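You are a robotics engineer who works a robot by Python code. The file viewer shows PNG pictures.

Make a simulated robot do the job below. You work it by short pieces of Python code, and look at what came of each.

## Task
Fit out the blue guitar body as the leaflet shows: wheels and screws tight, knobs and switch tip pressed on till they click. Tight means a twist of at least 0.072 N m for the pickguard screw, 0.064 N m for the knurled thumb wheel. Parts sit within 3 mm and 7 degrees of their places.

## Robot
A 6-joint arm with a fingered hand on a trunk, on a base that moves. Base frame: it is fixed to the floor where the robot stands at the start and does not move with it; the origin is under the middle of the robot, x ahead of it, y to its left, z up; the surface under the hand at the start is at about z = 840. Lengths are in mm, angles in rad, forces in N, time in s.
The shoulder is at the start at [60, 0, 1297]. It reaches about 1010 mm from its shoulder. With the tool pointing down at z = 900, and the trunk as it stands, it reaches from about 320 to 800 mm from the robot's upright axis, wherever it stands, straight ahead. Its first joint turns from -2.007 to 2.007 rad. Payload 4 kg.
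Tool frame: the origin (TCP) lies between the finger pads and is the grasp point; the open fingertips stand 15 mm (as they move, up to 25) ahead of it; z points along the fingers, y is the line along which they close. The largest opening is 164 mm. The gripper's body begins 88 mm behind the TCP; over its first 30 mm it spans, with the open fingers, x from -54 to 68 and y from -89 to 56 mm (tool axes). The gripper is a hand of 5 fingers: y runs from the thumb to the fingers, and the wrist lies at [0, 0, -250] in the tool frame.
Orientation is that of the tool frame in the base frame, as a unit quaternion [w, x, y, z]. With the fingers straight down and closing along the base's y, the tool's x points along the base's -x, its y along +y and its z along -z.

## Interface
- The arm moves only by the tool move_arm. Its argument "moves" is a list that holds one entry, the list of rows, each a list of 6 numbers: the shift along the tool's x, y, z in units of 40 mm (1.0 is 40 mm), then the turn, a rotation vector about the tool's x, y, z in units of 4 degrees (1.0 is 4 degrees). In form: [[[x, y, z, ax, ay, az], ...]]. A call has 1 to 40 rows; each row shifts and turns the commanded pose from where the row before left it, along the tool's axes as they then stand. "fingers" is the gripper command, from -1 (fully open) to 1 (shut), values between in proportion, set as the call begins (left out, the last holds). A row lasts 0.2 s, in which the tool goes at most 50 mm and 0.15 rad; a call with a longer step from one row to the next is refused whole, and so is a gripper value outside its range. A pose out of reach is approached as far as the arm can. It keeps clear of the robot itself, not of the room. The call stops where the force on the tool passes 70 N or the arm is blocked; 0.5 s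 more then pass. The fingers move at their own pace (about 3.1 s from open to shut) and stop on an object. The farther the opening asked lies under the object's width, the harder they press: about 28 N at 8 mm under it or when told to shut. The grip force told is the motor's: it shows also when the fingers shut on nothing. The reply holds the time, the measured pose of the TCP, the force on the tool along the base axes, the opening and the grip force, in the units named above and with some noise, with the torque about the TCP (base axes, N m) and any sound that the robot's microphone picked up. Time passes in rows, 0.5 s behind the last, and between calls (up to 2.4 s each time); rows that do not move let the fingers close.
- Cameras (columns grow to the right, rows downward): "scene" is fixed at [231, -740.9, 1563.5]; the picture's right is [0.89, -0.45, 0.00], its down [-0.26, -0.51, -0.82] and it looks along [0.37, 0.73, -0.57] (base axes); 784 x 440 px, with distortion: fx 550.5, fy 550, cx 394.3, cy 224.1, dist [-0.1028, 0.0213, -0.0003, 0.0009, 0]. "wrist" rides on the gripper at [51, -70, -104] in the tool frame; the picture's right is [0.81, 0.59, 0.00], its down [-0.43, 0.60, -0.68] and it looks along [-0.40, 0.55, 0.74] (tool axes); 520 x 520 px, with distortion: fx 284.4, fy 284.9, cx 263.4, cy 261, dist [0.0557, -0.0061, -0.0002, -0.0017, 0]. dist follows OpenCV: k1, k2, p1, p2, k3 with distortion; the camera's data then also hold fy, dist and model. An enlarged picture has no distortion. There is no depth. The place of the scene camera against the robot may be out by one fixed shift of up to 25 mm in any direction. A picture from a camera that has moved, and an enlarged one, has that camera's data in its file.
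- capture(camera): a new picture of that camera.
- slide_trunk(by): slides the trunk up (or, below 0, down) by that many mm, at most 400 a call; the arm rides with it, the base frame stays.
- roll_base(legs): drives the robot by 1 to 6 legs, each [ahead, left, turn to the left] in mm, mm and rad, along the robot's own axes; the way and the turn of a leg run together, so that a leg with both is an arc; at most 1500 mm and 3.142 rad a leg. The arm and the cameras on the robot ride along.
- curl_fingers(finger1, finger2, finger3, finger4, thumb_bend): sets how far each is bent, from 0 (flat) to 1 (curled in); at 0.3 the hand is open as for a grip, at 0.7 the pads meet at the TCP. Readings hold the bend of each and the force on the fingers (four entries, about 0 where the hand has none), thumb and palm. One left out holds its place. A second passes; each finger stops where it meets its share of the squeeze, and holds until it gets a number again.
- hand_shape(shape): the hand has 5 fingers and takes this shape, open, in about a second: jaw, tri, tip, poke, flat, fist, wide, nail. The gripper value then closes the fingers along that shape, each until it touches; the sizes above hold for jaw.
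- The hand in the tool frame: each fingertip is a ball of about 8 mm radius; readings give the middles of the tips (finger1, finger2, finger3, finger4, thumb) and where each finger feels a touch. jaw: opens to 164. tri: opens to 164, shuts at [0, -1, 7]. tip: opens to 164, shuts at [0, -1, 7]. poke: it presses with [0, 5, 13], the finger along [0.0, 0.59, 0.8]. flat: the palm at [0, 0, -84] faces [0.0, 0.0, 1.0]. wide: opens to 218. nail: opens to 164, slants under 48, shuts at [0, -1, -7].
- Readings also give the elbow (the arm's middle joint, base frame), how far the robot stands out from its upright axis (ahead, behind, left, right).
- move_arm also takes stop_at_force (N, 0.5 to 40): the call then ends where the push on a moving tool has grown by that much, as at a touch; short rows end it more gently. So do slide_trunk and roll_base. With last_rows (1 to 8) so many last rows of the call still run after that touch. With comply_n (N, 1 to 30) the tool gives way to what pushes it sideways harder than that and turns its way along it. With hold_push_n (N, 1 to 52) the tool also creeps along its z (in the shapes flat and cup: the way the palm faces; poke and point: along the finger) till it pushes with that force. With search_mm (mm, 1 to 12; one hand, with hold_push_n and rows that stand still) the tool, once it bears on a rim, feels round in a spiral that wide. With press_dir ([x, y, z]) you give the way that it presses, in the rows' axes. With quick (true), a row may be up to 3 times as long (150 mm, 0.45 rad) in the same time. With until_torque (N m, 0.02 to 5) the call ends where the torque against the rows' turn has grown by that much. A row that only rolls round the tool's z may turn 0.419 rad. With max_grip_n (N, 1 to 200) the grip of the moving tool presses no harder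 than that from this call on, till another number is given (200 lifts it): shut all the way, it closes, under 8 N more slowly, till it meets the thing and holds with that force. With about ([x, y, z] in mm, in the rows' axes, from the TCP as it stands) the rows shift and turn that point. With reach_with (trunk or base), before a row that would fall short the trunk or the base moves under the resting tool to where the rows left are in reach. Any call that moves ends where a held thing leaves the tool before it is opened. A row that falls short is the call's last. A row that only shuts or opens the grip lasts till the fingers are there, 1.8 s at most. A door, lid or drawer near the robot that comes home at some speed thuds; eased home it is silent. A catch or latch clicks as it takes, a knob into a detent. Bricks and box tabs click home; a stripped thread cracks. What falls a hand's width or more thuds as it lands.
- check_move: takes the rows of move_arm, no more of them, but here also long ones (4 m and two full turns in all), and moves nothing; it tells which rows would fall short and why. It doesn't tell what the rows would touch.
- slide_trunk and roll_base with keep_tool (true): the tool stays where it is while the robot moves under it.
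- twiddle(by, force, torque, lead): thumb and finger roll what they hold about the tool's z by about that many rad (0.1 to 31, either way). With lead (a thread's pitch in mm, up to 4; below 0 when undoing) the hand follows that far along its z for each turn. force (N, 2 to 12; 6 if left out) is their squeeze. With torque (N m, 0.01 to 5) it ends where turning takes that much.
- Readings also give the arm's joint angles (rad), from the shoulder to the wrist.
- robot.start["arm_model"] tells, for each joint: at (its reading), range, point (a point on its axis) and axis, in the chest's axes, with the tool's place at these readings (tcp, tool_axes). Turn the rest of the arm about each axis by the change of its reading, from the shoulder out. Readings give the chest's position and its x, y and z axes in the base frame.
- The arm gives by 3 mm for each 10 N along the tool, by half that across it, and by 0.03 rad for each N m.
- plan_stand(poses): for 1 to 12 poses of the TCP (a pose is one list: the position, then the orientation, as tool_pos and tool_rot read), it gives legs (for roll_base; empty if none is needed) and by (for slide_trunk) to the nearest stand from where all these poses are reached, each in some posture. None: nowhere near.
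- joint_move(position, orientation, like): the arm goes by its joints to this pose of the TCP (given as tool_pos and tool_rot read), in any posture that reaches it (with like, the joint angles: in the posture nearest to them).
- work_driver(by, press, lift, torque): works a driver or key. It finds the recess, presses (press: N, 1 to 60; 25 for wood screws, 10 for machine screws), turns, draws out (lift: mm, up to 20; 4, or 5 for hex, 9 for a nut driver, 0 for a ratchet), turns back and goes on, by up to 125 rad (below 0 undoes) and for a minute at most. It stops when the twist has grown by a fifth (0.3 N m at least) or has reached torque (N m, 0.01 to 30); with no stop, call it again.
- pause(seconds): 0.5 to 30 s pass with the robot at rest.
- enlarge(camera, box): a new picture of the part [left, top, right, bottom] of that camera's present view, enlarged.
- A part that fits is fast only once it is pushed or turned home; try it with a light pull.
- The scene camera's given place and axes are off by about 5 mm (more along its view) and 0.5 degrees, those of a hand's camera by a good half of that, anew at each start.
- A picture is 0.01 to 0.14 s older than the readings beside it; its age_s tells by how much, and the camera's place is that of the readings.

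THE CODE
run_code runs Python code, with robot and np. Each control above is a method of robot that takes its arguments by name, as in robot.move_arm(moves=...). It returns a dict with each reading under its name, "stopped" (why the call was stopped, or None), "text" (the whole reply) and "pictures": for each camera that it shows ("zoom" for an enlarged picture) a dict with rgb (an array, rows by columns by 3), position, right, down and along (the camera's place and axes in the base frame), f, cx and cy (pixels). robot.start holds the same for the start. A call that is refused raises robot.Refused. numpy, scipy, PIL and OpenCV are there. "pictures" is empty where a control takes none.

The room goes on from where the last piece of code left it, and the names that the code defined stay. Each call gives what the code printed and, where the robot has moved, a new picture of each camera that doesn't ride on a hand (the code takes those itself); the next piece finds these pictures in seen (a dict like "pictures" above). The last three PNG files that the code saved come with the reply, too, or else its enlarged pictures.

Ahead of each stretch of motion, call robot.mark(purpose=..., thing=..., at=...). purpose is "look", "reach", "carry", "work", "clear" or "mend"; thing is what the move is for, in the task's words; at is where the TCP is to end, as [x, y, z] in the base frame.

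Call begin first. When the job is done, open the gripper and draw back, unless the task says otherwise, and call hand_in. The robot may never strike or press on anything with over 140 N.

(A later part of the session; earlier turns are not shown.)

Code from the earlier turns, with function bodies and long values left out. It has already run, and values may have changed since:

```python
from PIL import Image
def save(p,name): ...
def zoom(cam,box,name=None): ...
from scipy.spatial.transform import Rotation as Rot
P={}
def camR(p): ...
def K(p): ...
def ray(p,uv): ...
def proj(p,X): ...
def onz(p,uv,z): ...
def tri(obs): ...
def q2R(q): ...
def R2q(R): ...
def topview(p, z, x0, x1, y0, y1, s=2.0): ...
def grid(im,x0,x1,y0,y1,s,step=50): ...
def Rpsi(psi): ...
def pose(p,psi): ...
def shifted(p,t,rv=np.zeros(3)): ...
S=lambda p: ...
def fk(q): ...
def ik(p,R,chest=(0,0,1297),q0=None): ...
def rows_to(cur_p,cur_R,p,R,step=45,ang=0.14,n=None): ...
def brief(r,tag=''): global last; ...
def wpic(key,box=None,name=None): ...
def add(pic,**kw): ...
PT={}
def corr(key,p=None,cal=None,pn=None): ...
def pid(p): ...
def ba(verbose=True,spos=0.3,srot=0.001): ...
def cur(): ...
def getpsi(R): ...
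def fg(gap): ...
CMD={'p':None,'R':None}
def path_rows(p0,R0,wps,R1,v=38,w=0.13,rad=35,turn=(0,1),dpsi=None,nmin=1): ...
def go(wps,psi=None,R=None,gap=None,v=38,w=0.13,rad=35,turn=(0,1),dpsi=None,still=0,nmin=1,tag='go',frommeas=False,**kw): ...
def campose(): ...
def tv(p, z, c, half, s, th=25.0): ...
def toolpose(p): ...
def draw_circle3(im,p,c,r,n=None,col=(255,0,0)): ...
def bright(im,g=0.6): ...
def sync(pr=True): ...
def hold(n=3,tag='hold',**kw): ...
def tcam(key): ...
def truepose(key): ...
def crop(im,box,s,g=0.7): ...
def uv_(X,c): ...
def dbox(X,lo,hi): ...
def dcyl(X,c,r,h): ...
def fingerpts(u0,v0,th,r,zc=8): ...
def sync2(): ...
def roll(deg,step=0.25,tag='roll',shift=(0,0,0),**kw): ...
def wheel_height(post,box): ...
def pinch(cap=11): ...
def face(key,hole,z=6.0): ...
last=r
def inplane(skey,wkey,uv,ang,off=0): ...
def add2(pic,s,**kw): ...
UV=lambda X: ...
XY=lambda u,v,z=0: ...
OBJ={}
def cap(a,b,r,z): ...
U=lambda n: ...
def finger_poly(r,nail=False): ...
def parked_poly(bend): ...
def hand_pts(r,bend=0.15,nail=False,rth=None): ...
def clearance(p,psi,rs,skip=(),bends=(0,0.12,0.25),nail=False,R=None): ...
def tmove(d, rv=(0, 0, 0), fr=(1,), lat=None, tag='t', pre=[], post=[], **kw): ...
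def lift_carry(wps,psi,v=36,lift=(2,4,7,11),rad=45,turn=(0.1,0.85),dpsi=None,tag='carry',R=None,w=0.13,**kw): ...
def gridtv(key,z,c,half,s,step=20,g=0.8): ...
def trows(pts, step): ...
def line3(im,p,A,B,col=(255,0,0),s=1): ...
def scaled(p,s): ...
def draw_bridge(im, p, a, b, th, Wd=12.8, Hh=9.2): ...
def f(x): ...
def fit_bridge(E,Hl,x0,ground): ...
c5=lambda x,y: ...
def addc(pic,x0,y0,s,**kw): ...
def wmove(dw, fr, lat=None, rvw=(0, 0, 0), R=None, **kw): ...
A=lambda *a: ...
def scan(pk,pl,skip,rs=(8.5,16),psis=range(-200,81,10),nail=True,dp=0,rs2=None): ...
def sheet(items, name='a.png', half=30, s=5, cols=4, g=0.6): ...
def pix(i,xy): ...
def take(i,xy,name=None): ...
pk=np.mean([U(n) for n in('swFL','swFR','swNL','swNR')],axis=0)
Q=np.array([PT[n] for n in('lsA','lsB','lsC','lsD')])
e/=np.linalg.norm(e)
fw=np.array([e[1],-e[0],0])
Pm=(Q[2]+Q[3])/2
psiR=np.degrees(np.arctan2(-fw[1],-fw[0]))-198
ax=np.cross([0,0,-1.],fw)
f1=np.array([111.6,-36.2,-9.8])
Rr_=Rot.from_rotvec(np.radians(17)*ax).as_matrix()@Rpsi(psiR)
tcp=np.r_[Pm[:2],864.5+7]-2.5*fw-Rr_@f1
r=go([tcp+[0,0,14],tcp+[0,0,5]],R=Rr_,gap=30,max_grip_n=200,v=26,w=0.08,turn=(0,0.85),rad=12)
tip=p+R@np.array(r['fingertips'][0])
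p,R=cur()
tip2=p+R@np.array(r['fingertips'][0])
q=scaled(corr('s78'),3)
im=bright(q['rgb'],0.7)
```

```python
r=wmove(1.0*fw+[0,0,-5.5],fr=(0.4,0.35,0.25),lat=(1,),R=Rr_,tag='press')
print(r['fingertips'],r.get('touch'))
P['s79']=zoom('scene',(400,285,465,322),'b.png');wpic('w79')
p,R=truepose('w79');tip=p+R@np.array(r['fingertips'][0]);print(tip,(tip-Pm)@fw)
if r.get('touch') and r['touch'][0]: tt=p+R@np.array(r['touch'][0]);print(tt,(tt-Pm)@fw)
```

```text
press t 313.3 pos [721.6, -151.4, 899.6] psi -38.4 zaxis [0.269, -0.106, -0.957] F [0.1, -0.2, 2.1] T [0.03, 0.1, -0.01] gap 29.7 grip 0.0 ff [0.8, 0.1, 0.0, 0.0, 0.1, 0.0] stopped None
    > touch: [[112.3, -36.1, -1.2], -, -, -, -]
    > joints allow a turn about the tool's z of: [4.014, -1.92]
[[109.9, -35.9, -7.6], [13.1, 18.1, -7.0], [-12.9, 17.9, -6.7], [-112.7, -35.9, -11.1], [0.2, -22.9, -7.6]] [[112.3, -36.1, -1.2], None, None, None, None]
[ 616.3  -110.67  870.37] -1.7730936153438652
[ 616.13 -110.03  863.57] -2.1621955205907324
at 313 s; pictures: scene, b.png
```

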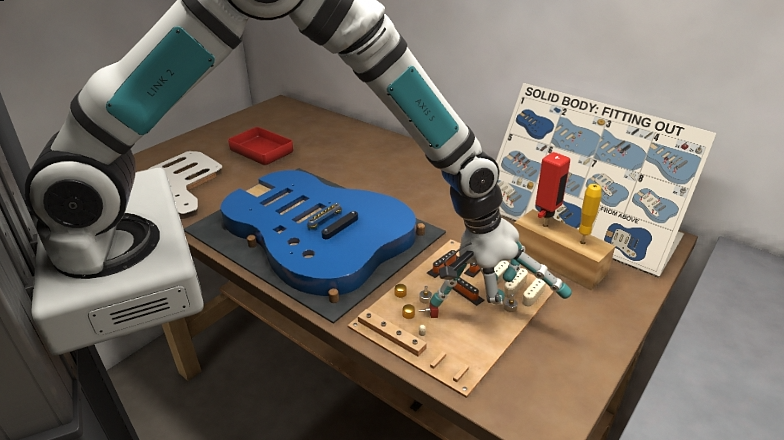

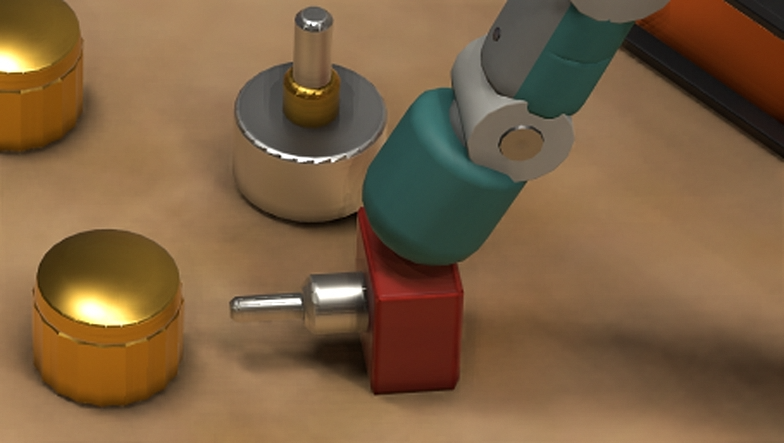

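```python
def wrows(pts,R):
    rows=[];p=np.zeros(3)
    for q in pts: rows.append([float(a) for a in np.r_[R.T@(np.array(q)-p)/40,0,0,0]]);p=np.array(q)
    return rows
Z=np.array([0,0,1.])
pts=[s_*fw+dz*Z for s_,dz in((1.5,-0.3),(4,-0.3),(7,-0.4),(10,-0.9),(13,-1.8),(16,-2.8))]
r=brief(robot.move_arm(moves=[wrows(pts,Rr_)]),'roll');CMD['p']=None
print(r['fingertips'],r.get('touch'))
P['s80']=zoom('scene',(400,285,465,322),'b.png')
```

```text
roll t 314.9 pos [739.5, -158.0, 896.1] psi -38.5 zaxis [0.278, -0.103, -0.955] F [0.2, -0.4, 0.4] T [0.01, -0.01, 0.02] gap 29.7 grip 0.1 ff [0.0, 0.0, 0.0, 0.0, 0.1, 0.1] stopped None
    > joints allow a turn about the tool's z of: [4.014, -1.92]
[[112.8, -37.0, -11.8], [13.1, 18.1, -7.0], [-12.9, 17.9, -6.7], [-112.7, -35.9, -11.1], [0.2, -22.9, -7.6]] None
at 315 s; pictures: scene, b.png
```

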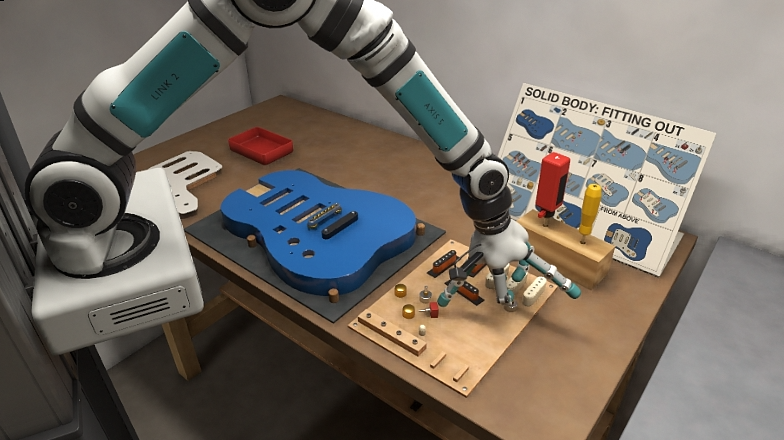

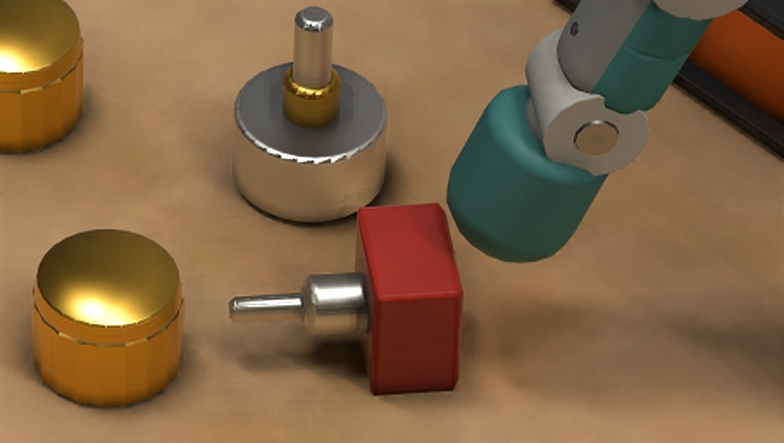

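```python
wpic('w80');p,R=truepose('w80');tip=p+R@np.array(last['fingertips'][0]);print(tip,(tip-Pm)@fw,(tip-Pm)@np.cross(Z,fw))
want=np.r_[Pm[:2],864.3+6.8]-3.0*fw;d=want-tip;print(d)
robot.mark(purpose='mend',thing='switch',at=[float(a) for a in p+d-4*Z])
h=np.r_[d[:2],0]
pts=[0.15*h+(d[2]+3)*Z*0.8,0.55*h+(d[2]+4)*Z,0.92*h+(d[2]+3.5)*Z,h+(d[2]+1)*Z,h+(d[2]-1.5)*Z,h+(d[2]-3.5)*Z]
r=brief(robot.move_arm(moves=[wrows(pts,Rr_)]),'press');CMD['p']=None
print(r['fingertips'],r.get('touch'))
P['s81']=zoom('scene',(400,285,465,322),'b.png');wpic('w81')
p,R=truepose('w81');tip=p+R@np.array(r['fingertips'][0]);print(tip,(tip-Pm)@fw)
if r.get('touch') and r['touch'][0]: tt=p+R@np.array(r['touch'][0]);print(tt,(tt-Pm)@fw)
```

```text
[ 629.81 -115.45  871.58] 12.550404283203132 0.20248087528868988
[-14.58   5.42  -0.48]
press t 316.4 pos [725.2, -152.1, 894.6] psi -38.5 zaxis [0.27, -0.098, -0.958] F [1.1, -1.2, 4.5] T [0.17, 0.49, -0.02] gap 29.7 grip 0.1 ff [4.6, 0.1, 0.0, 0.0, 0.0, 0.1] stopped None
    > touch: [[116.4, -38.8, -7.4], -, -, -, -]
    > joints allow a turn about the tool's z of: [4.014, -1.92]
[[113.5, -37.2, -12.6], [13.1, 18.1, -7.0], [-12.9, 17.9, -6.7], [-112.7, -35.9, -11.1], [0.2, -22.9, -7.6]] [[116.4, -38.8, -7.4], None, None, None, None]
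[ 611.77 -109.85  870.97] -6.2947373242465385
[ 610.05 -109.82  865.05] -7.915166646859913
at 316 s; pictures: scene, b.png
```

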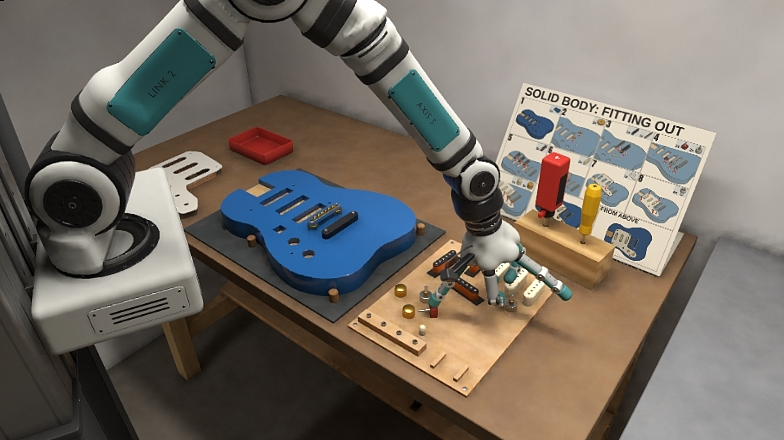

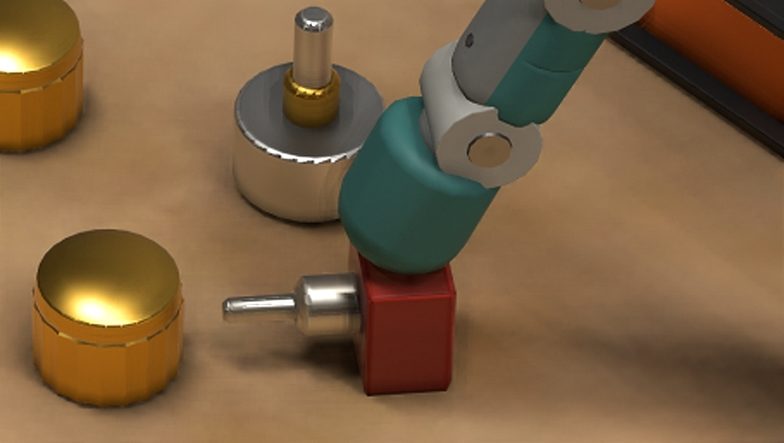

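```python
pts=[2.5*Z,4.5*Z+0.5*fw,4.5*Z+3*fw,3*Z+3.3*fw,1.3*Z+3.3*fw]
r=brief(robot.move_arm(moves=[wrows(pts,Rr_)]),'press');CMD['p']=None
print(r['fingertips'],r.get('touch'))
P['s82']=zoom('scene',(400,285,465,322),'b.png');wpic('w82')
p,R=truepose('w82');tip=p+R@np.array(r['fingertips'][0]);print(tip,(tip-Pm)@fw)
if r.get('touch') and r['touch'][0]: tt=p+R@np.array(r['touch'][0]);print(tt,(tt-Pm)@fw)
```

```text
press t 317.9 pos [727.1, -152.8, 895.7] psi -38.5 zaxis [0.268, -0.102, -0.958] F [-0.2, -0.4, 3.5] T [0.22, 0.41, 0.0] gap 29.7 grip 0.0 ff [3.8, 0.0, 0.0, 0.0, 0.1, 0.0] stopped None
    > touch: [[115.4, -37.7, -6.5], -, -, -, -]
    > joints allow a turn about the tool's z of: [4.014, -1.92]
[[113.2, -36.6, -10.9], [13.1, 18.1, -7.0], [-12.9, 17.9, -6.7], [-112.7, -35.9, -11.1], [0.2, -22.9, -7.6]] [[115.4, -37.7, -6.5], None, None, None, None]
[ 617.35 -110.22  870.34] -0.9546667579524513
[ 616.24 -110.15  865.42] -2.022539698207225
at 318 s; pictures: scene, b.png
```

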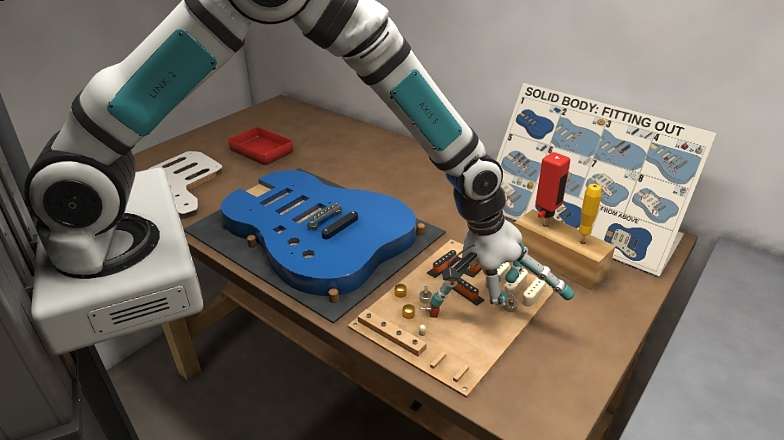

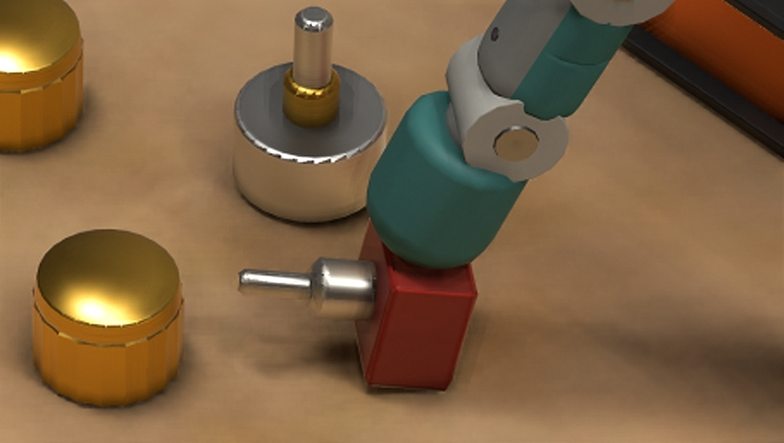

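```python
pts=[s_*fw+dz*Z for s_,dz in((1.5,0),(4,0),(7,0),(10,0),(13,-0.4),(16,-1.2),(19,-2.2),(23,-3.2),(28,-3.2),(33,-1.5),(36,1))]
r=brief(robot.move_arm(moves=[wrows(pts,Rr_)]),'roll');CMD['p']=None
print(r['fingertips'],r.get('touch'))
P['s83']=zoom('scene',(400,280,465,317),'b.png')
```

```text
roll t 320.4 pos [760.8, -165.8, 896.3] psi -38.4 zaxis [0.279, -0.106, -0.954] F [-0.4, 0.7, -0.2] T [0.01, -0.02, 0.0] gap 29.7 grip 0.1 ff [0.0, 0.0, 0.0, 0.0, 0.1, 0.0] stopped None
    > joints allow a turn about the tool's z of: [4.014, -1.92]
[[111.8, -37.1, -10.7], [13.1, 18.1, -7.0], [-12.9, 17.9, -6.7], [-112.7, -35.9, -11.1], [0.2, -22.9, -7.6]] None
at 320 s; pictures: scene, b.png
```

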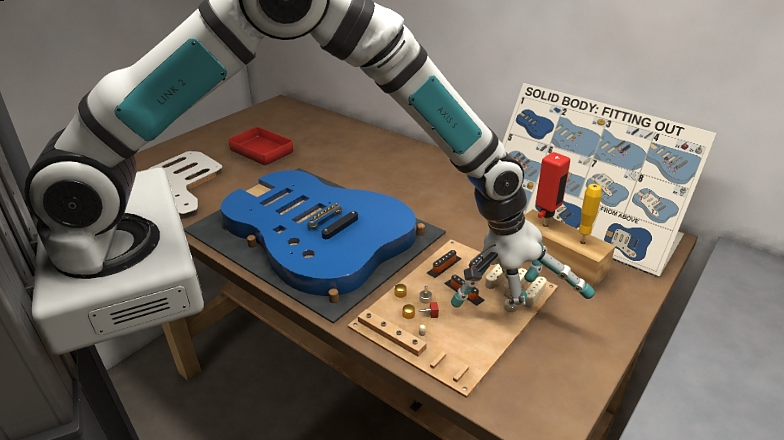

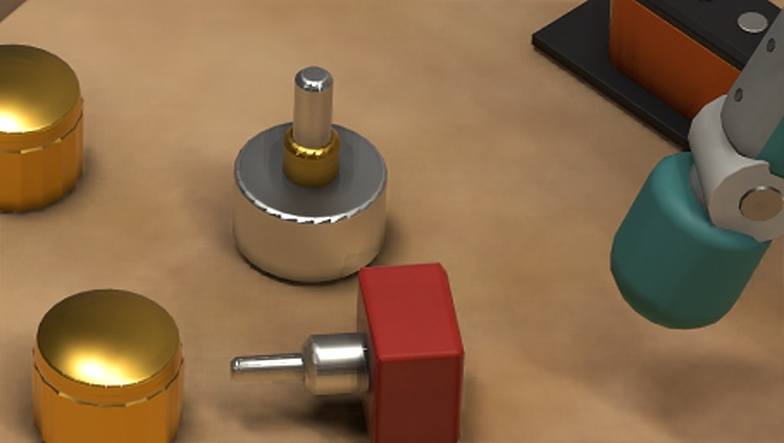

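```python
psi4=np.degrees(np.arctan2(fw[1],fw[0]))+18
R4=Rot.from_rotvec(-np.radians(17)*ax).as_matrix()@Rpsi(psi4)
f4=np.array([-112.7,-36.2,-11.0]);print(psi4,R4[:,2],R4@f4)
tcp=np.r_[Pm[:2],864.4+6.6]-2.5*fw-R4@f4;print(tcp,UV(tcp),ik(tcp,R4,chest=(73,-15,1202)))
for s_,dz in((0,0),(15,-5),(22,-9),(33,-8)): print(clearance(tcp+s_*fw+[0,0,dz],0,[23],bends=(0,),nail=True,R=R4))
c0,R0=sync2()
wps=[c0+[0,0,22]-10*fw,tcp+[0,0,24]+20*fw,tcp+[0,0,4]]
rows=path_rows(c0,R0,wps,R4,v=34,w=0.12,rad=30,turn=(0.05,0.85))
pp,RR=c0.copy(),R0.copy();mn=[]
for rw in rows:
    pp=pp+RR@np.array(rw[:3])*40;RR=RR@Rot.from_rotvec(np.radians(np.array(rw[3:])*4)).as_matrix()
    mn.append((clearance(pp,0,[23],bends=(0,),nail=True,R=RR)[0],round((pp+RR@f1)[2]),round((pp+RR@f4)[2])))
print(mn)
```

```text
-3.1403698029110814 [-0.27  0.11 -0.96] [108.72 -41.61 -24.09]
[506.98 -68.6  895.09] [-277.18  430.    895.09] (array([ 0.18,  0.59, -0.  ,  2.07,  0.08,  0.78, -1.76]), np.float64(3.979039320256561e-13))
[('f4@0.00', 'switch', 17.3), ('f4@0.00', 'pot1', 23.8), ('f4@0.00', 'knobB', 30.1), ('th', 'block', 30.2)]
[('f4@0.00', 'switch', 19.1), ('th', 'block', 24.6), ('f4@0.00', 'pot1', 28.9), ('f3', 'knobA', 34.3)]
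[('f4@0.00', 'switch', 21.8), ('th', 'block', 22.0), ('f3', 'knobA', 28.5), ('f4@0.00', 'pot1', 31.8)]
[('th', 'block', 26.9), ('f3', 'knobA', 27.8), ('f3', 'knobB', 27.8), ('th', 'knobB', 30.0)]
[(('f2', 'pot2', 26.7), 877, 942), (('th', 'pot2', 39.9), 896, 951), (('f1@0.00', 'knobB', 44.0), 906, 945), (('f1@0.00', 'knobB', 48.0), 916, 937), (('f2', 'pot1', 52.5), 925, 928), (('f4@0.00', 'pot2', 41.1), 934, 919), (('f3', 'pot1', 40.7), 943, 910), (('f4@0.00', 'pu3', 40.4), 951, 901), (('f4@0.00', 'pot1', 45.7), 954, 893), (('f4@0.00', 'switch', 28.1), 942, 881), (('f4@0.00', 'switch', 21.3), 936, 875)]
at 320 s; pictures: none, as the robot has not moved
```

```python
robot.mark(purpose='mend',thing='switch',at=[float(a) for a in tcp])
r=go([c0+[0,0,22]-10*fw,tcp+[0,0,26]+5*fw,tcp+[0,0,4]],R=R4,v=32,w=0.11,rad=30,turn=(0.05,0.8))
print(r['fingertips'],r['bend'],r['joint angles'])
wpic('w84',name='a.png');P['s84']=zoom('scene',(400,285,465,322),'b.png')
p,R=truepose('w84');tip=p+R@np.array(r['fingertips'][3]);print(tip,(tip-Pm)@fw,(tip-Pm)@np.cross(Z,fw))
p2,R2=cur();tip2=p2+R2@np.array(r['fingertips'][3]);print(tip2)
q=corr('s84');im=bright(q['rgb'],0.7);draw_circle3(im,q,tip,6.5);Image.fromarray(im).save('b.png')
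```

```text
go t 323.4 pos [507.6, -68.8, 896.5] psi -3.8 zaxis [-0.274, 0.102, -0.956] F [0.2, 0.6, 0.7] T [0.02, 0.0, -0.02] gap 29.7 grip 0.1 ff [0.0, 0.1, 0.0, 0.2, 0.2, 0.0] stopped None
    > joints allow a turn about the tool's z of: [4.712, -1.222]
    err [ 0.62 -0.2  -2.59]
[[111.8, -37.1, -10.7], [13.1, 18.1, -7.0], [-12.9, 17.9, -6.7], [-112.7, -35.9, -11.1], [0.2, -22.9, -7.6]] [0.0, 0.69, 0.69, 0.0, 0.57] [0.182, 0.583, 0.0, 2.072, 0.075, 0.78, -1.759]
[ 614.32 -109.64  872.16] -3.9939407891669183 0.038150166047401374
[ 616.37 -110.12  872.5 ]
at 323 s; pictures: scene, a.png, b.png
```

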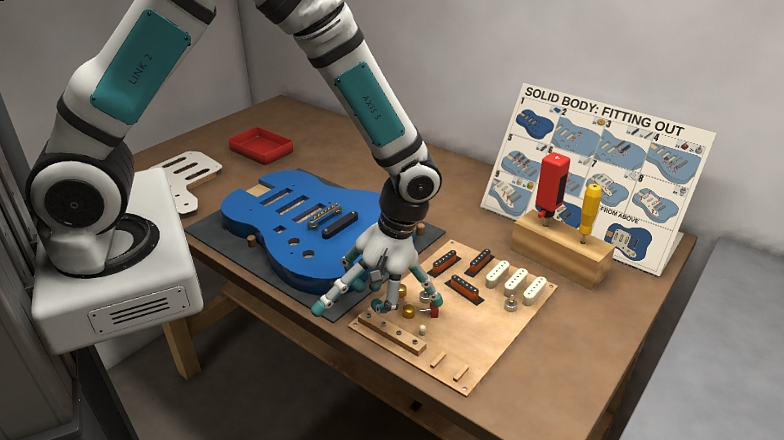

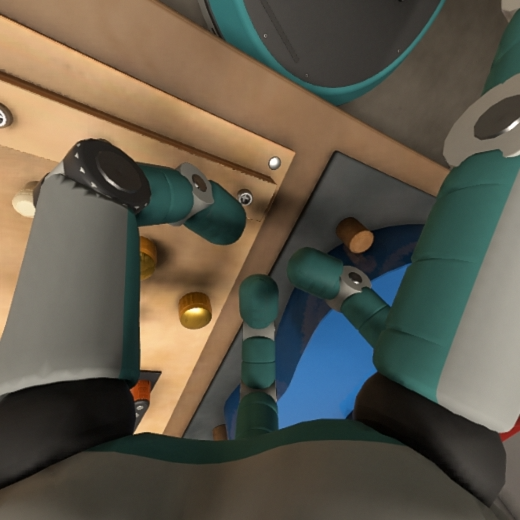

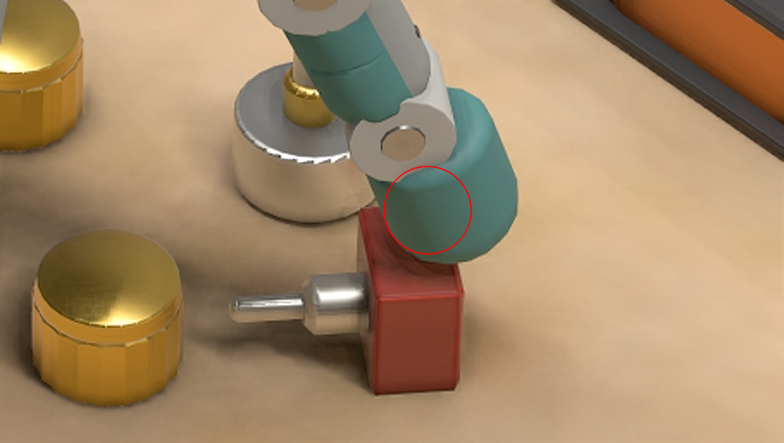

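```python
pts=[s_*fw+dz*Z for s_,dz in((-0.7,-1.8),(-0.7,-3.2),(1,-3.2),(4,-3.1),(7,-3.3),(10,-3.8))]
r=brief(robot.move_arm(moves=[wrows(pts,R4)]),'roll');CMD['p']=None
print(r['fingertips'],r.get('touch'))
P['s85']=zoom('scene',(400,282,465,319),'b.png');wpic('w85')
p,R=truepose('w85');tip=p+R@np.array(r['fingertips'][3]);print(tip,(tip-Pm)@fw)
```

```text
roll t 325.1 pos [515.5, -73.2, 894.5] psi -3.8 zaxis [-0.272, 0.102, -0.957] F [-0.4, 1.3, 1.1] T [-0.06, -0.08, -0.04] gap 29.7 grip 0.1 ff [0.0, 0.0, 0.1, 1.0, 0.1, 0.1] stopped None
    > touch: [-, -, -, [-111.9, -35.9, -5.6], -]
    > joints allow a turn about the tool's z of: [4.712, -1.222]
[[111.8, -37.1, -10.7], [13.1, 18.1, -7.0], [-12.9, 17.9, -6.7], [-112.4, -36.8, -12.5], [0.2, -22.9, -7.6]] [None, None, None, [-111.9, -35.9, -5.6], None]
[ 623.47 -114.7   871.83] 6.3645794056847675
at 325 s; pictures: scene, b.png
```

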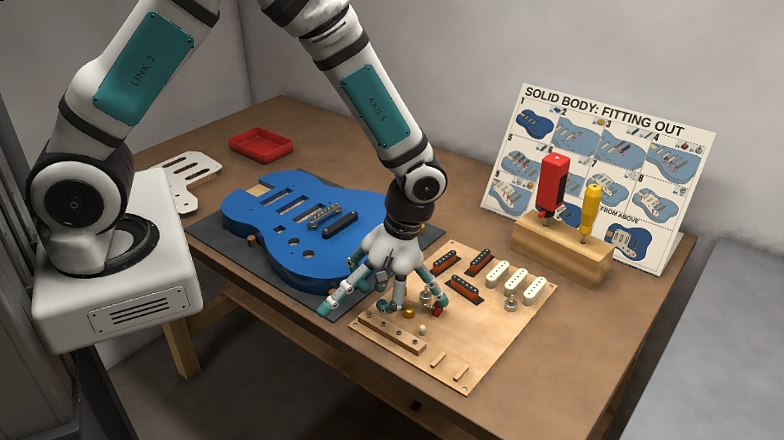

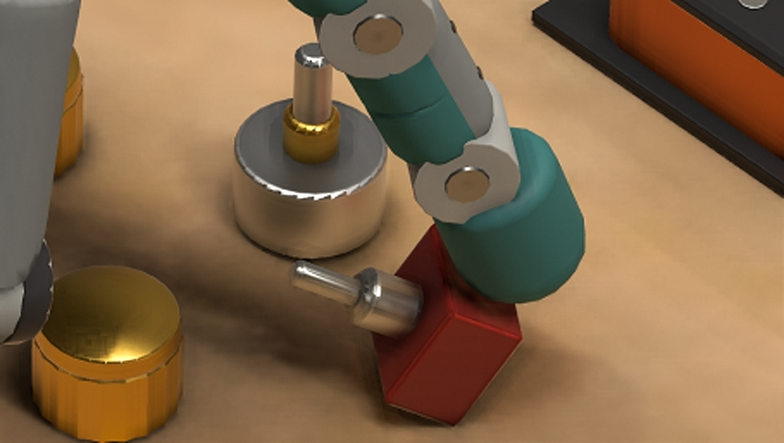

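```python
pts=[s_*fw+dz*Z for s_,dz in((1,-1.0),(3,-1.9),(5.5,-3.1),(8,-4.5),(10.5,-6.0),(13,-7.5),(16,-8.7),(20,-8.7),(25,-7))]
r=brief(robot.move_arm(moves=[wrows(pts,R4)]),'roll');CMD['p']=None
print(r['fingertips'],r.get('touch'))
P['s86']=zoom('scene',(400,282,465,319),'b.png')
```

```text
roll t 327.3 pos [539.5, -83.1, 890.3] psi -3.7 zaxis [-0.274, 0.102, -0.956] F [-0.3, -0.2, -0.2] T [0.03, -0.02, 0.04] gap 29.7 grip 0.1 ff [0.0, 0.1, 0.1, 0.0, 0.0, 0.1] stopped None
    > joints allow a turn about the tool's z of: [4.712, -1.222]
[[111.8, -37.1, -10.7], [13.1, 18.1, -7.0], [-12.9, 17.9, -6.7], [-111.6, -36.0, -10.2], [0.2, -22.9, -7.6]] None
at 327 s; pictures: scene, b.png
```

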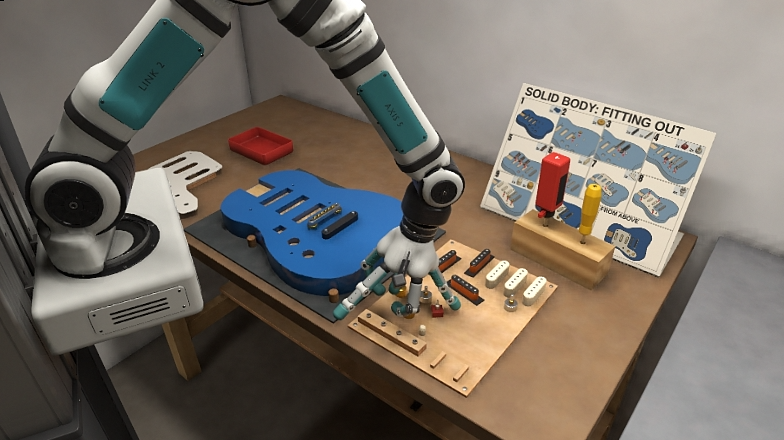

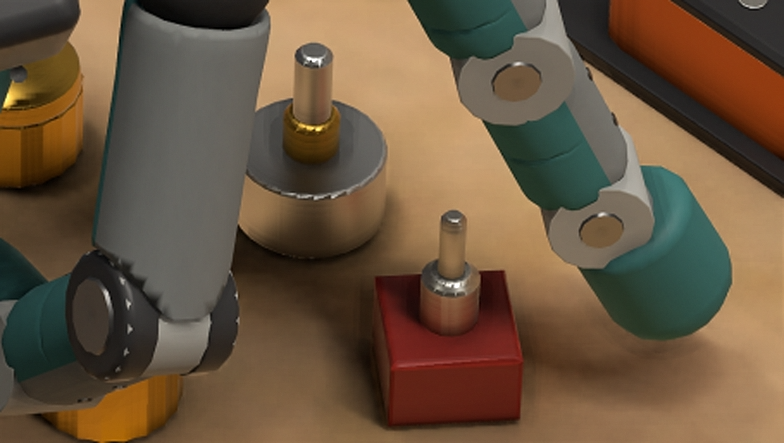

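```python
c=corr('s86');Qs=onz(c,np.array([(374,277),(505.5,270.5),(522.5,361),(391,367)],float),857.4);print(Qs,[np.linalg.norm(Qs[i]-Qs[(i+1)%4]) for i in range(4)])
cs=Qs.mean(0);print(cs,UV(cs),onz(c,(453,214),878.45))
e=(Qs[1]-Qs[0])+(Qs[2]-Qs[3]);e2=(Qs[0]-Qs[3])+(Qs[1]-Qs[2]);yaw=(np.degrees(np.arctan2(e[1],e[0]))+np.degrees(np.arctan2(e2[1],e2[0]))-90)/2;print(yaw)
OBJ['switch']=[(UV(cs)[:2],UV(cs)[:2],13,858)]
for nail,z0 in((True,2.5),(False,16.5)):
    for k in(-2,-1,0,1):
        psi=yaw+90*k;print(nail,round(psi),clearance(np.r_[cs[:2],844.6+z0]+1.7*Rpsi(psi)[:,1],psi,[18,24],skip=('switch',),nail=nail))
    for psi in(25.1,-64.9,-154.9):
        print('   place',psi,clearance(XY(pk[0],pk[1],888.8+(0 if nail else 15.3))+1.7*Rpsi(psi)[:,1],psi,[18,22],nail=nail,bends=(0,0.12)))
```

```text
[[ 612.09  -98.34  857.4 ]
 [ 630.71 -106.07  857.4 ]
 [ 622.98 -124.28  857.4 ]
 [ 604.73 -116.57  857.4 ]] [np.float64(20.16200419292547), np.float64(19.78363810572594), np.float64(19.819899676731968), np.float64(19.65762250826887)]
[ 617.63 -111.31  857.4 ] [-362.8   512.09  857.4 ] [ 617.61 -111.15  878.45]
-22.609242920986667
True -203 [('f1@0.25', 'pu3', -7.7), ('f3', 'tip', -5.7), ('th', 'pot1', -3.1), ('f1@0.12', 'pu3', 1.6)]
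True -113 [('th', 'knobB', -8.7), ('f4@0.25', 'block', -7.3), ('f4@0.12', 'block', -4.9), ('f4@0.00', 'block', 2.5)]
True -23 [('f1@0.25', 'block', -9.2), ('f1@0.12', 'block', -8.5), ('f2', 'pot1', -8.2), ('f1@0.00', 'block', -8.0)]
True 67 [('f4@0.25', 'pu3', -6.7), ('f3', 'pot1', 1.5), ('f4@0.12', 'pu3', 1.7), ('f4@0.00', 'pu1', 2.9)]
   place 25.1 [('f4@0.00', 'posts', -1.2), ('f4@0.00', 'bridge', 2.0), ('f4@0.12', 'bridge', 5.1), ('f4@0.12', 'posts', 6.6)]
   place -64.9 [('f3', 'bridge', 4.5), ('f3', 'posts', 6.7), ('f3', 'tail', 44.9), ('f3', 'studs', 49.1)]
   place -154.9 [('f2', 'bridge', 0.3), ('f2', 'posts', 3.0), ('f2', 'tail', 31.9), ('f2', 'studs', 34.0)]
False -203 [('f1@0.25', 'pu3', -0.4), ('th', 'pot1', 0.6), ('f3', 'tip', 6.9), ('f1@0.12', 'pu3', 8.4)]
False -113 [('f4@0.25', 'block', -6.2), ('f4@0.12', 'block', 0.6), ('th', 'knobB', 1.2), ('f4@0.00', 'block', 10.6)]
False -23 [('f1@0.25', 'block', -8.0), ('f2', 'pot1', -6.4), ('f1@0.12', 'block', -6.3), ('f1@0.00', 'block', 4.0)]
False 67 [('f4@0.25', 'pu3', 2.8), ('f3', 'pot1', 3.1), ('f4@0.00', 'pu1', 3.5), ('f4@0.12', 'pu1', 7.7)]
   place 25.1 [('f4@0.00', 'bridge', 2.4), ('f4@0.12', 'bridge', 5.1), ('f4@0.00', 'posts', 7.5), ('f4@0.12', 'posts', 8.7)]
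   place -64.9 [('f3', 'bridge', 15.5), ('f3', 'posts', 18.4), ('f2', 'posts', 49.4), ('f2', 'bridge', 53.8)]
   place -154.9 [('f2', 'bridge', 13.4), ('f2', 'posts', 16.1), ('f2', 'tail', 45.2), ('f3', 'posts', 46.7)]
at 327 s; pictures: none, as the robot has not moved
```

```python
psiS=yaw+90;tg=np.r_[cs[:2],861]+1.7*Rpsi(psiS)[:,1]
robot.mark(purpose='mend',thing='switch',at=[float(a) for a in tg])
c0,R0=sync2()
r=go([c0+[0,0,35],c0+[15,-5,50]],R=Rpsi(0),v=22,w=0.1,turn=(0.3,1),rad=15)
r=brief(robot.hand_shape(shape='tip'),'shape')
r=go([tg+[0,0,72],tg+[0,0,42]],psi=psiS,gap=30,v=14,w=0.1,turn=(0,0.8),rad=25)
print(r['fingertips'],r['joint angles'])
wpic('w87_a',(130,130,390,390),'a.png');P['s87']=zoom('scene',(385,265,515,338),'b.png')
```

```text
go t 329.0 pos [554.9, -87.6, 937.2] psi -0.0 zaxis [-0.004, 0.002, -1.0] F [0.1, 0.1, -0.7] T [0.04, 0.01, 0.02] gap 29.7 grip 0.0 ff [0.0, 0.1, 0.2, 0.1, 0.0, 0.0] stopped None
    > joints allow a turn about the tool's z of: [4.712, -1.222]
    err [ 0.95  0.24 -1.81]
shape t 329.9 pos [554.7, -87.8, 937.3] psi -0.0 zaxis [-0.004, 0.002, -1.0] F [0.9, -0.9, 0.4] T [-0.02, 0.01, -0.01] gap 155.2 grip 0.0 ff [0.0, 0.1, 0.1, 0.1, 0.1, 0.0] stopped None
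go t 333.6 pos [617.3, -111.6, 902.4] psi 67.3 zaxis [-0.002, -0.001, -1.0] F [0.1, 0.3, -0.5] T [0.0, -0.01, 0.0] gap 30.6 grip 0.2 ff [0.0, 0.1, 0.0, 0.0, 0.0, 0.0] stopped None
    > joints allow a turn about the tool's z of: [5.934, 0.0]
    err [ 1.24 -0.94 -0.6 ]
[[112.1, -35.9, -10.2], [13.0, 18.5, 5.7], [-13.0, 17.7, 6.6], [-111.6, -36.0, -10.2], [0.3, -23.6, 6.7]] [0.195, 0.62, 0.0, 1.932, 0.0, 0.59, -2.939]
at 334 s; pictures: scene, a.png, b.png
```

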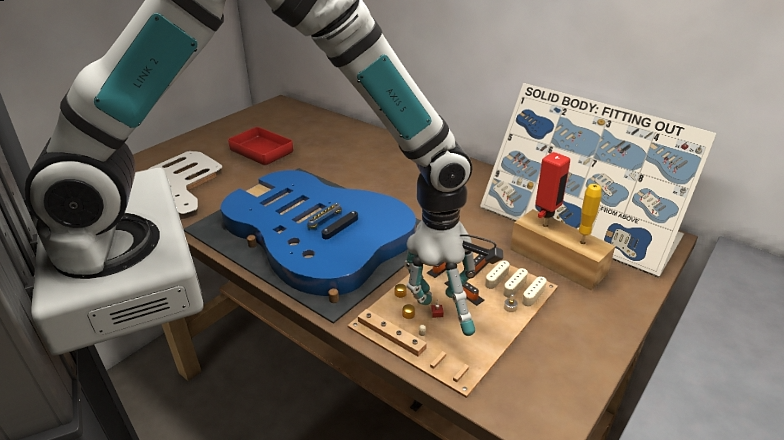

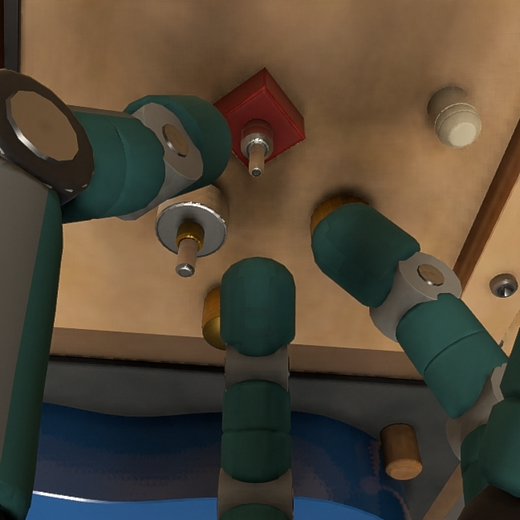

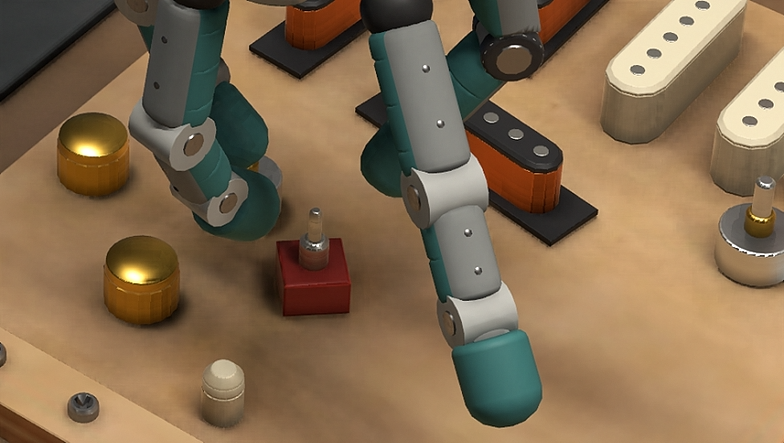

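```python
add('s86',swT2=(453,214));add('w87_a',swT2=(256.5,173.5),pot1T=(185.5,271),tipT=(463,133.5),sc2=(504,286))
for n in('tipT','sc1','sc2','sc3'): print(n,proj(corr('w87_a'),PT[n]))
sheet([('w87_a',(256.5,173.5)),('w87_a','pot1T'),('w87_a','tipT'),('w87_a',(504,286)),('w87_a',(265,85)),('w87_a',(305,137)),('w87_a',(250,169))],g=0.5)
```

```text
tipT [460.77 133.63]
sc1 [471.66 350.37]
sc2 [507.32 288.72]
sc3 [548.54 212.41]
0 w87_a (256.5, 173.5) cross at [154, 150]
1 w87_a pot1T cross at [453, 154]
2 w87_a tipT cross at [751, 150]
3 w87_a (504, 286) cross at [1122, 152]
4 w87_a (265, 85) cross at [152, 452]
5 w87_a (305, 137) cross at [452, 452]
6 w87_a (250, 169) cross at [752, 452]
at 334 s; pictures: a.png
```

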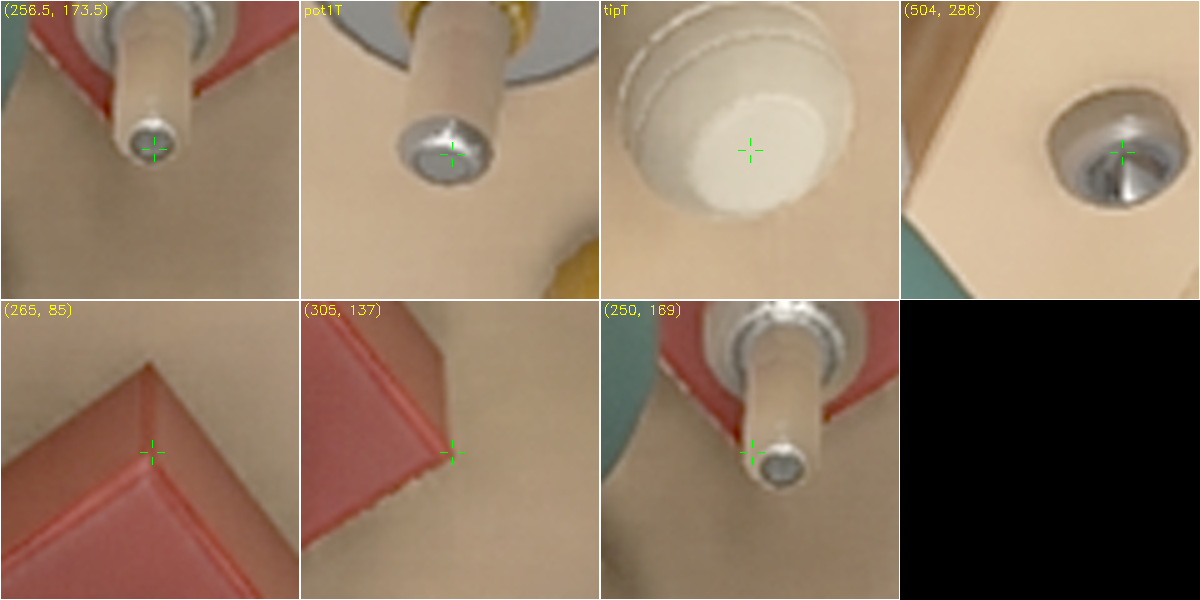

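```python
take(0,(152,144),'swT2');take(1,(442,162));take(2,(757,153));take(3,(1128,172),'sc2')
ba(verbose=False,spos=0.8,srot=0.003)
p,R=truepose('w87_a');print(UV(p),getpsi(R),R[:,2],PT['swT2'])
t=tcam('w87_a');zt=p[2]-857.5
c1=onz(t,pix(4,(148,464)),zt);c2=onz(t,pix(5,(451,457)),zt);print(c1,c2,np.degrees(np.arctan2(c2[0]-c1[0],c2[1]-c1[1])),R.T@(PT['swT2']-p))
tgt=np.r_[PT['swT2'][:2],866]+1.7*R[:,1]*[1,1,0];d=tgt-p;print(d)
r=wmove(d,fr=(0.1,0.28,0.32,0.2,0.1),lat=(0.6,0.4),R=R,tag='down')
wpic('w88_a',(160,130,360,330),'a.png');p,R=truepose('w88_a');print(UV(p),R.T@(PT['swT2']-p))
```

```text
wrist [ 3.29 -0.46  1.24] [ 0.17 -0.26 -0.2 ] sd [0.25 0.57 0.7 ] [0.07 0.08 0.07]
scene [ -0.98   9.86 -21.01] [0.32 0.21 0.51] cost 89.16932223535576 998
  off w3_b p1b [-3.58  1.2 ]
[-360.57  512.09  900.86] 67.2428610150118 [-0. -0. -1.] [ 617.39 -111.57  878.87]
[ 11.22 -11.18  43.36] [11.61  8.28 43.36] 1.1312308073690636 [ 1.79 -1.58 21.98]
[ -0.86  -1.62 -34.86]
down t 335.0 pos [616.1, -112.6, 867.3] psi 67.3 zaxis [-0.002, -0.001, -1.0] F [0.7, -0.2, -0.1] T [0.01, -0.01, -0.03] gap 30.1 grip 0.0 ff [0.1, 0.0, 0.0, 0.1, 0.0, 0.0] stopped None
    > joints allow a turn about the tool's z of: [5.934, 0.0]
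[-361.78  511.07  865.22] [  0.28  -1.3  -13.65]
at 335 s; pictures: scene, a.png
```

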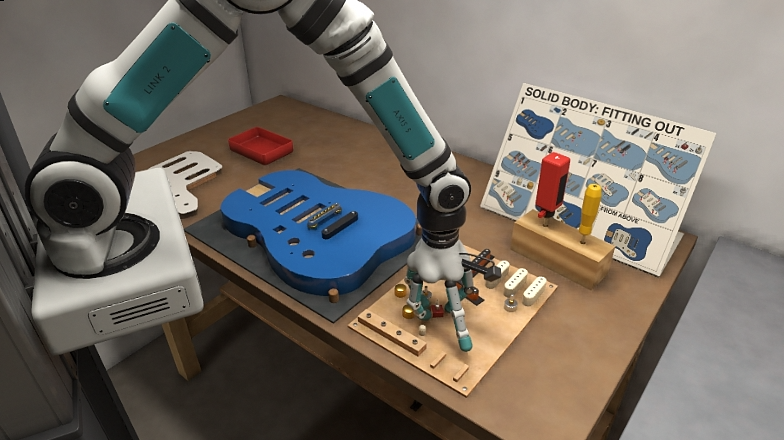

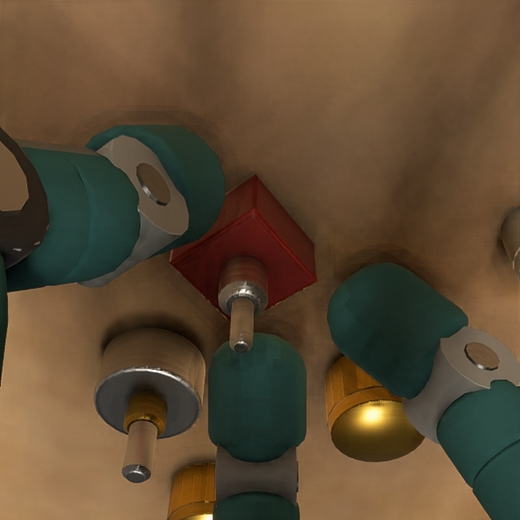

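```python
add('w88_a',swT2=(240.5,348),pot1T=(136,475));ba(verbose=False,spos=0.8,srot=0.003)
p,R=truepose('w88_a');off=R.T@(PT['swT2']-p);print(UV(p),off)
t=tcam('w88_a');zt=p[2]-857.4;cc=onz(t,np.array([(255,205),(317,280),(170,260)],float),zt);print(cc,(cc[1]+cc[2])/2)
m=(cc[1]+cc[2])/2
r=tmove((m[0],m[1]+1.7,p[2]-860.0),fr=(0.35,0.3,0.2,0.15),lat=(1,),stop_at_force=2.5,tag='touch')
r=pinch(10)
wpic('w89_a',(160,130,360,330),'a.png');p,R=truepose('w89_a');print(UV(p),r.get('touch'))
```

```text
wrist [ 3.32 -0.49  1.25] [ 0.17 -0.27 -0.2 ] sd [0.25 0.57 0.7 ] [0.07 0.08 0.07]
scene [ -1.08   9.83 -20.92] [0.31 0.21 0.51] cost 89.73185021579269 1008
  off w3_b p1b [-3.57  1.2 ]
[-361.78  510.59  865.56] [ -0.31  -1.64 -13.12]
[[  9.82 -11.97   8.16]
 [  9.49   8.21   8.16]
 [-10.11 -11.66   8.16]] [-0.31 -1.72  8.16]
touch t 336.1 pos [615.9, -111.7, 862.1] psi 67.3 zaxis [-0.002, -0.001, -1.0] F [0.3, -0.2, 0.4] T [-0.02, 0.03, 0.0] gap 29.9 grip 0.1 ff [0.1, 0.1, 0.0, 0.1, 0.6, 0.0] stopped None
    > touch: [-, -, -, -, [-0.9, -23.9, 16.4]]
    > joints allow a turn about the tool's z of: [5.934, 0.0]
pinch t 337.4 pos [615.7, -111.8, 861.8] psi 67.3 zaxis [-0.002, -0.001, -1.0] F [-0.1, 0.4, 0.8] T [-0.04, -0.01, 0.01] gap 19.3 grip 10.3 ff [0.1, 5.1, 5.1, 0.0, 9.9, 0.1] stopped None
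    > mean force: [-0.03, 0.05, 1.22]
    > touch: [-, [9.5, 9.3, 6.1], [-9.4, 9.2, 7.0], -, [-0.3, -10.4, 6.0]]
    > joints allow a turn about the tool's z of: [5.934, 0.0]
flat t 338.4 pos [615.8, -111.8, 861.9] psi 67.3 zaxis [-0.002, -0.001, -1.0] F [0.1, -0.1, -0.6] T [0.0, -0.02, 0.0] gap 94.4 grip 10.7 ff [0.0, 5.3, 5.1, 0.0, 10.2, 0.1] stopped None
    > mean force: [0.03, -0.02, -0.12]
    > touch: [-, [8.8, 9.3, 6.0], [-9.7, 8.6, 5.6], -, [0.4, -11.0, 5.9]]
     [[107.9, -35.1, -7.2], [9.3, 14.3, 6.2], [-9.7, 13.3, 6.4], [-101.6, -32.8, -1.8], [-0.2, -16.7, 6.1]] [0.11, 0.66, 0.66, 0.16, 0.66]
[-362.24  509.93  859.54] [None, [8.8, 9.3, 6.0], [-9.7, 8.6, 5.6], None, [0.4, -11.0, 5.9]]
at 338 s; pictures: scene, a.png
```

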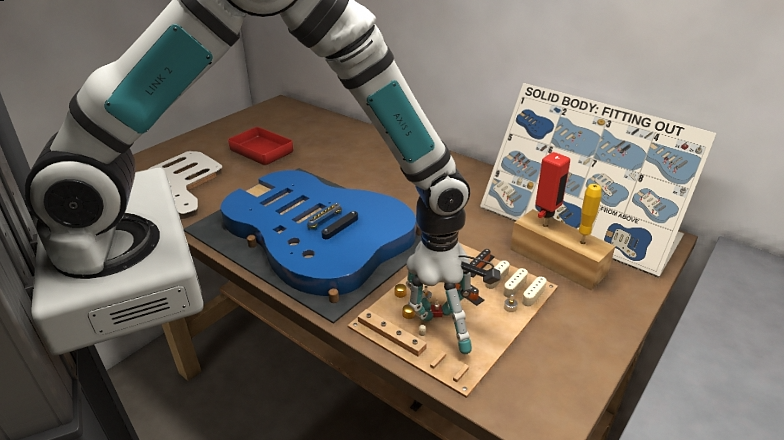

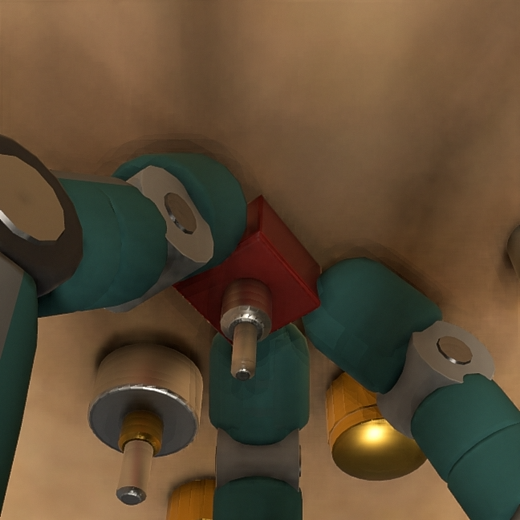

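```python
t=tcam('w89_a');cc=onz(t,np.array([(260,229),(320,301),(174,284)],float),2.3);m=(cc[1]+cc[2])/2;print(cc,m)
psiP=-64.9;tg=XY(pk[0],pk[1],909.5)-Rpsi(psiP)@np.r_[m[:2],0]
robot.mark(purpose='carry',thing='switch',at=[float(a) for a in tg-[0,0,5]])
r=lift_carry([942,np.r_[tg[:2],942],tg],psiP,v=32,lift=(2,4,7,10),rad=35,dpsi=psiP-67.3,turn=(0.08,0.88))
print(r.get('touch'),r['fingertips'],r['joint angles'])
wpic('w90',name='c.png');wpic('w90_a',(160,130,360,330),'a.png');P['s90']=zoom('scene',(220,195,350,268),'b.png')
```

```text
[[  9.97 -10.55   2.3 ]
 [  9.55   8.67   2.3 ]
 [ -9.73 -10.08   2.3 ]] [-0.09 -0.71  2.3 ]
carry t 344.2 pos [426.6, 216.0, 910.9] psi -65.1 zaxis [-0.001, 0.003, -1.0] F [0.2, -0.6, -0.2] T [-0.05, 0.0, 0.01] gap 95.2 grip 10.1 ff [0.0, 5.0, 5.1, 0.1, 10.0, 0.1] stopped None
    > touch: [-, [9.6, 8.7, 6.3], [-8.6, 8.7, 6.0], -, [-0.2, -10.5, 6.0]]
    > joints allow a turn about the tool's z of: [2.793, -3.142]
    err [-0.75  1.14  1.4 ] [0.11, 0.66, 0.66, 0.16, 0.66]
[None, [9.6, 8.7, 6.3], [-8.6, 8.7, 6.0], None, [-0.2, -10.5, 6.0]] [[108.3, -35.4, -8.2], [9.3, 14.3, 6.2], [-8.2, 14.6, 5.7], [-101.6, -32.8, -1.8], [-0.2, -16.7, 6.1]] [-0.656, 0.393, 0.0, 2.325, 0.012, 0.422, 0.209]
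at 344 s; pictures: scene, c.png, a.png, b.png
```

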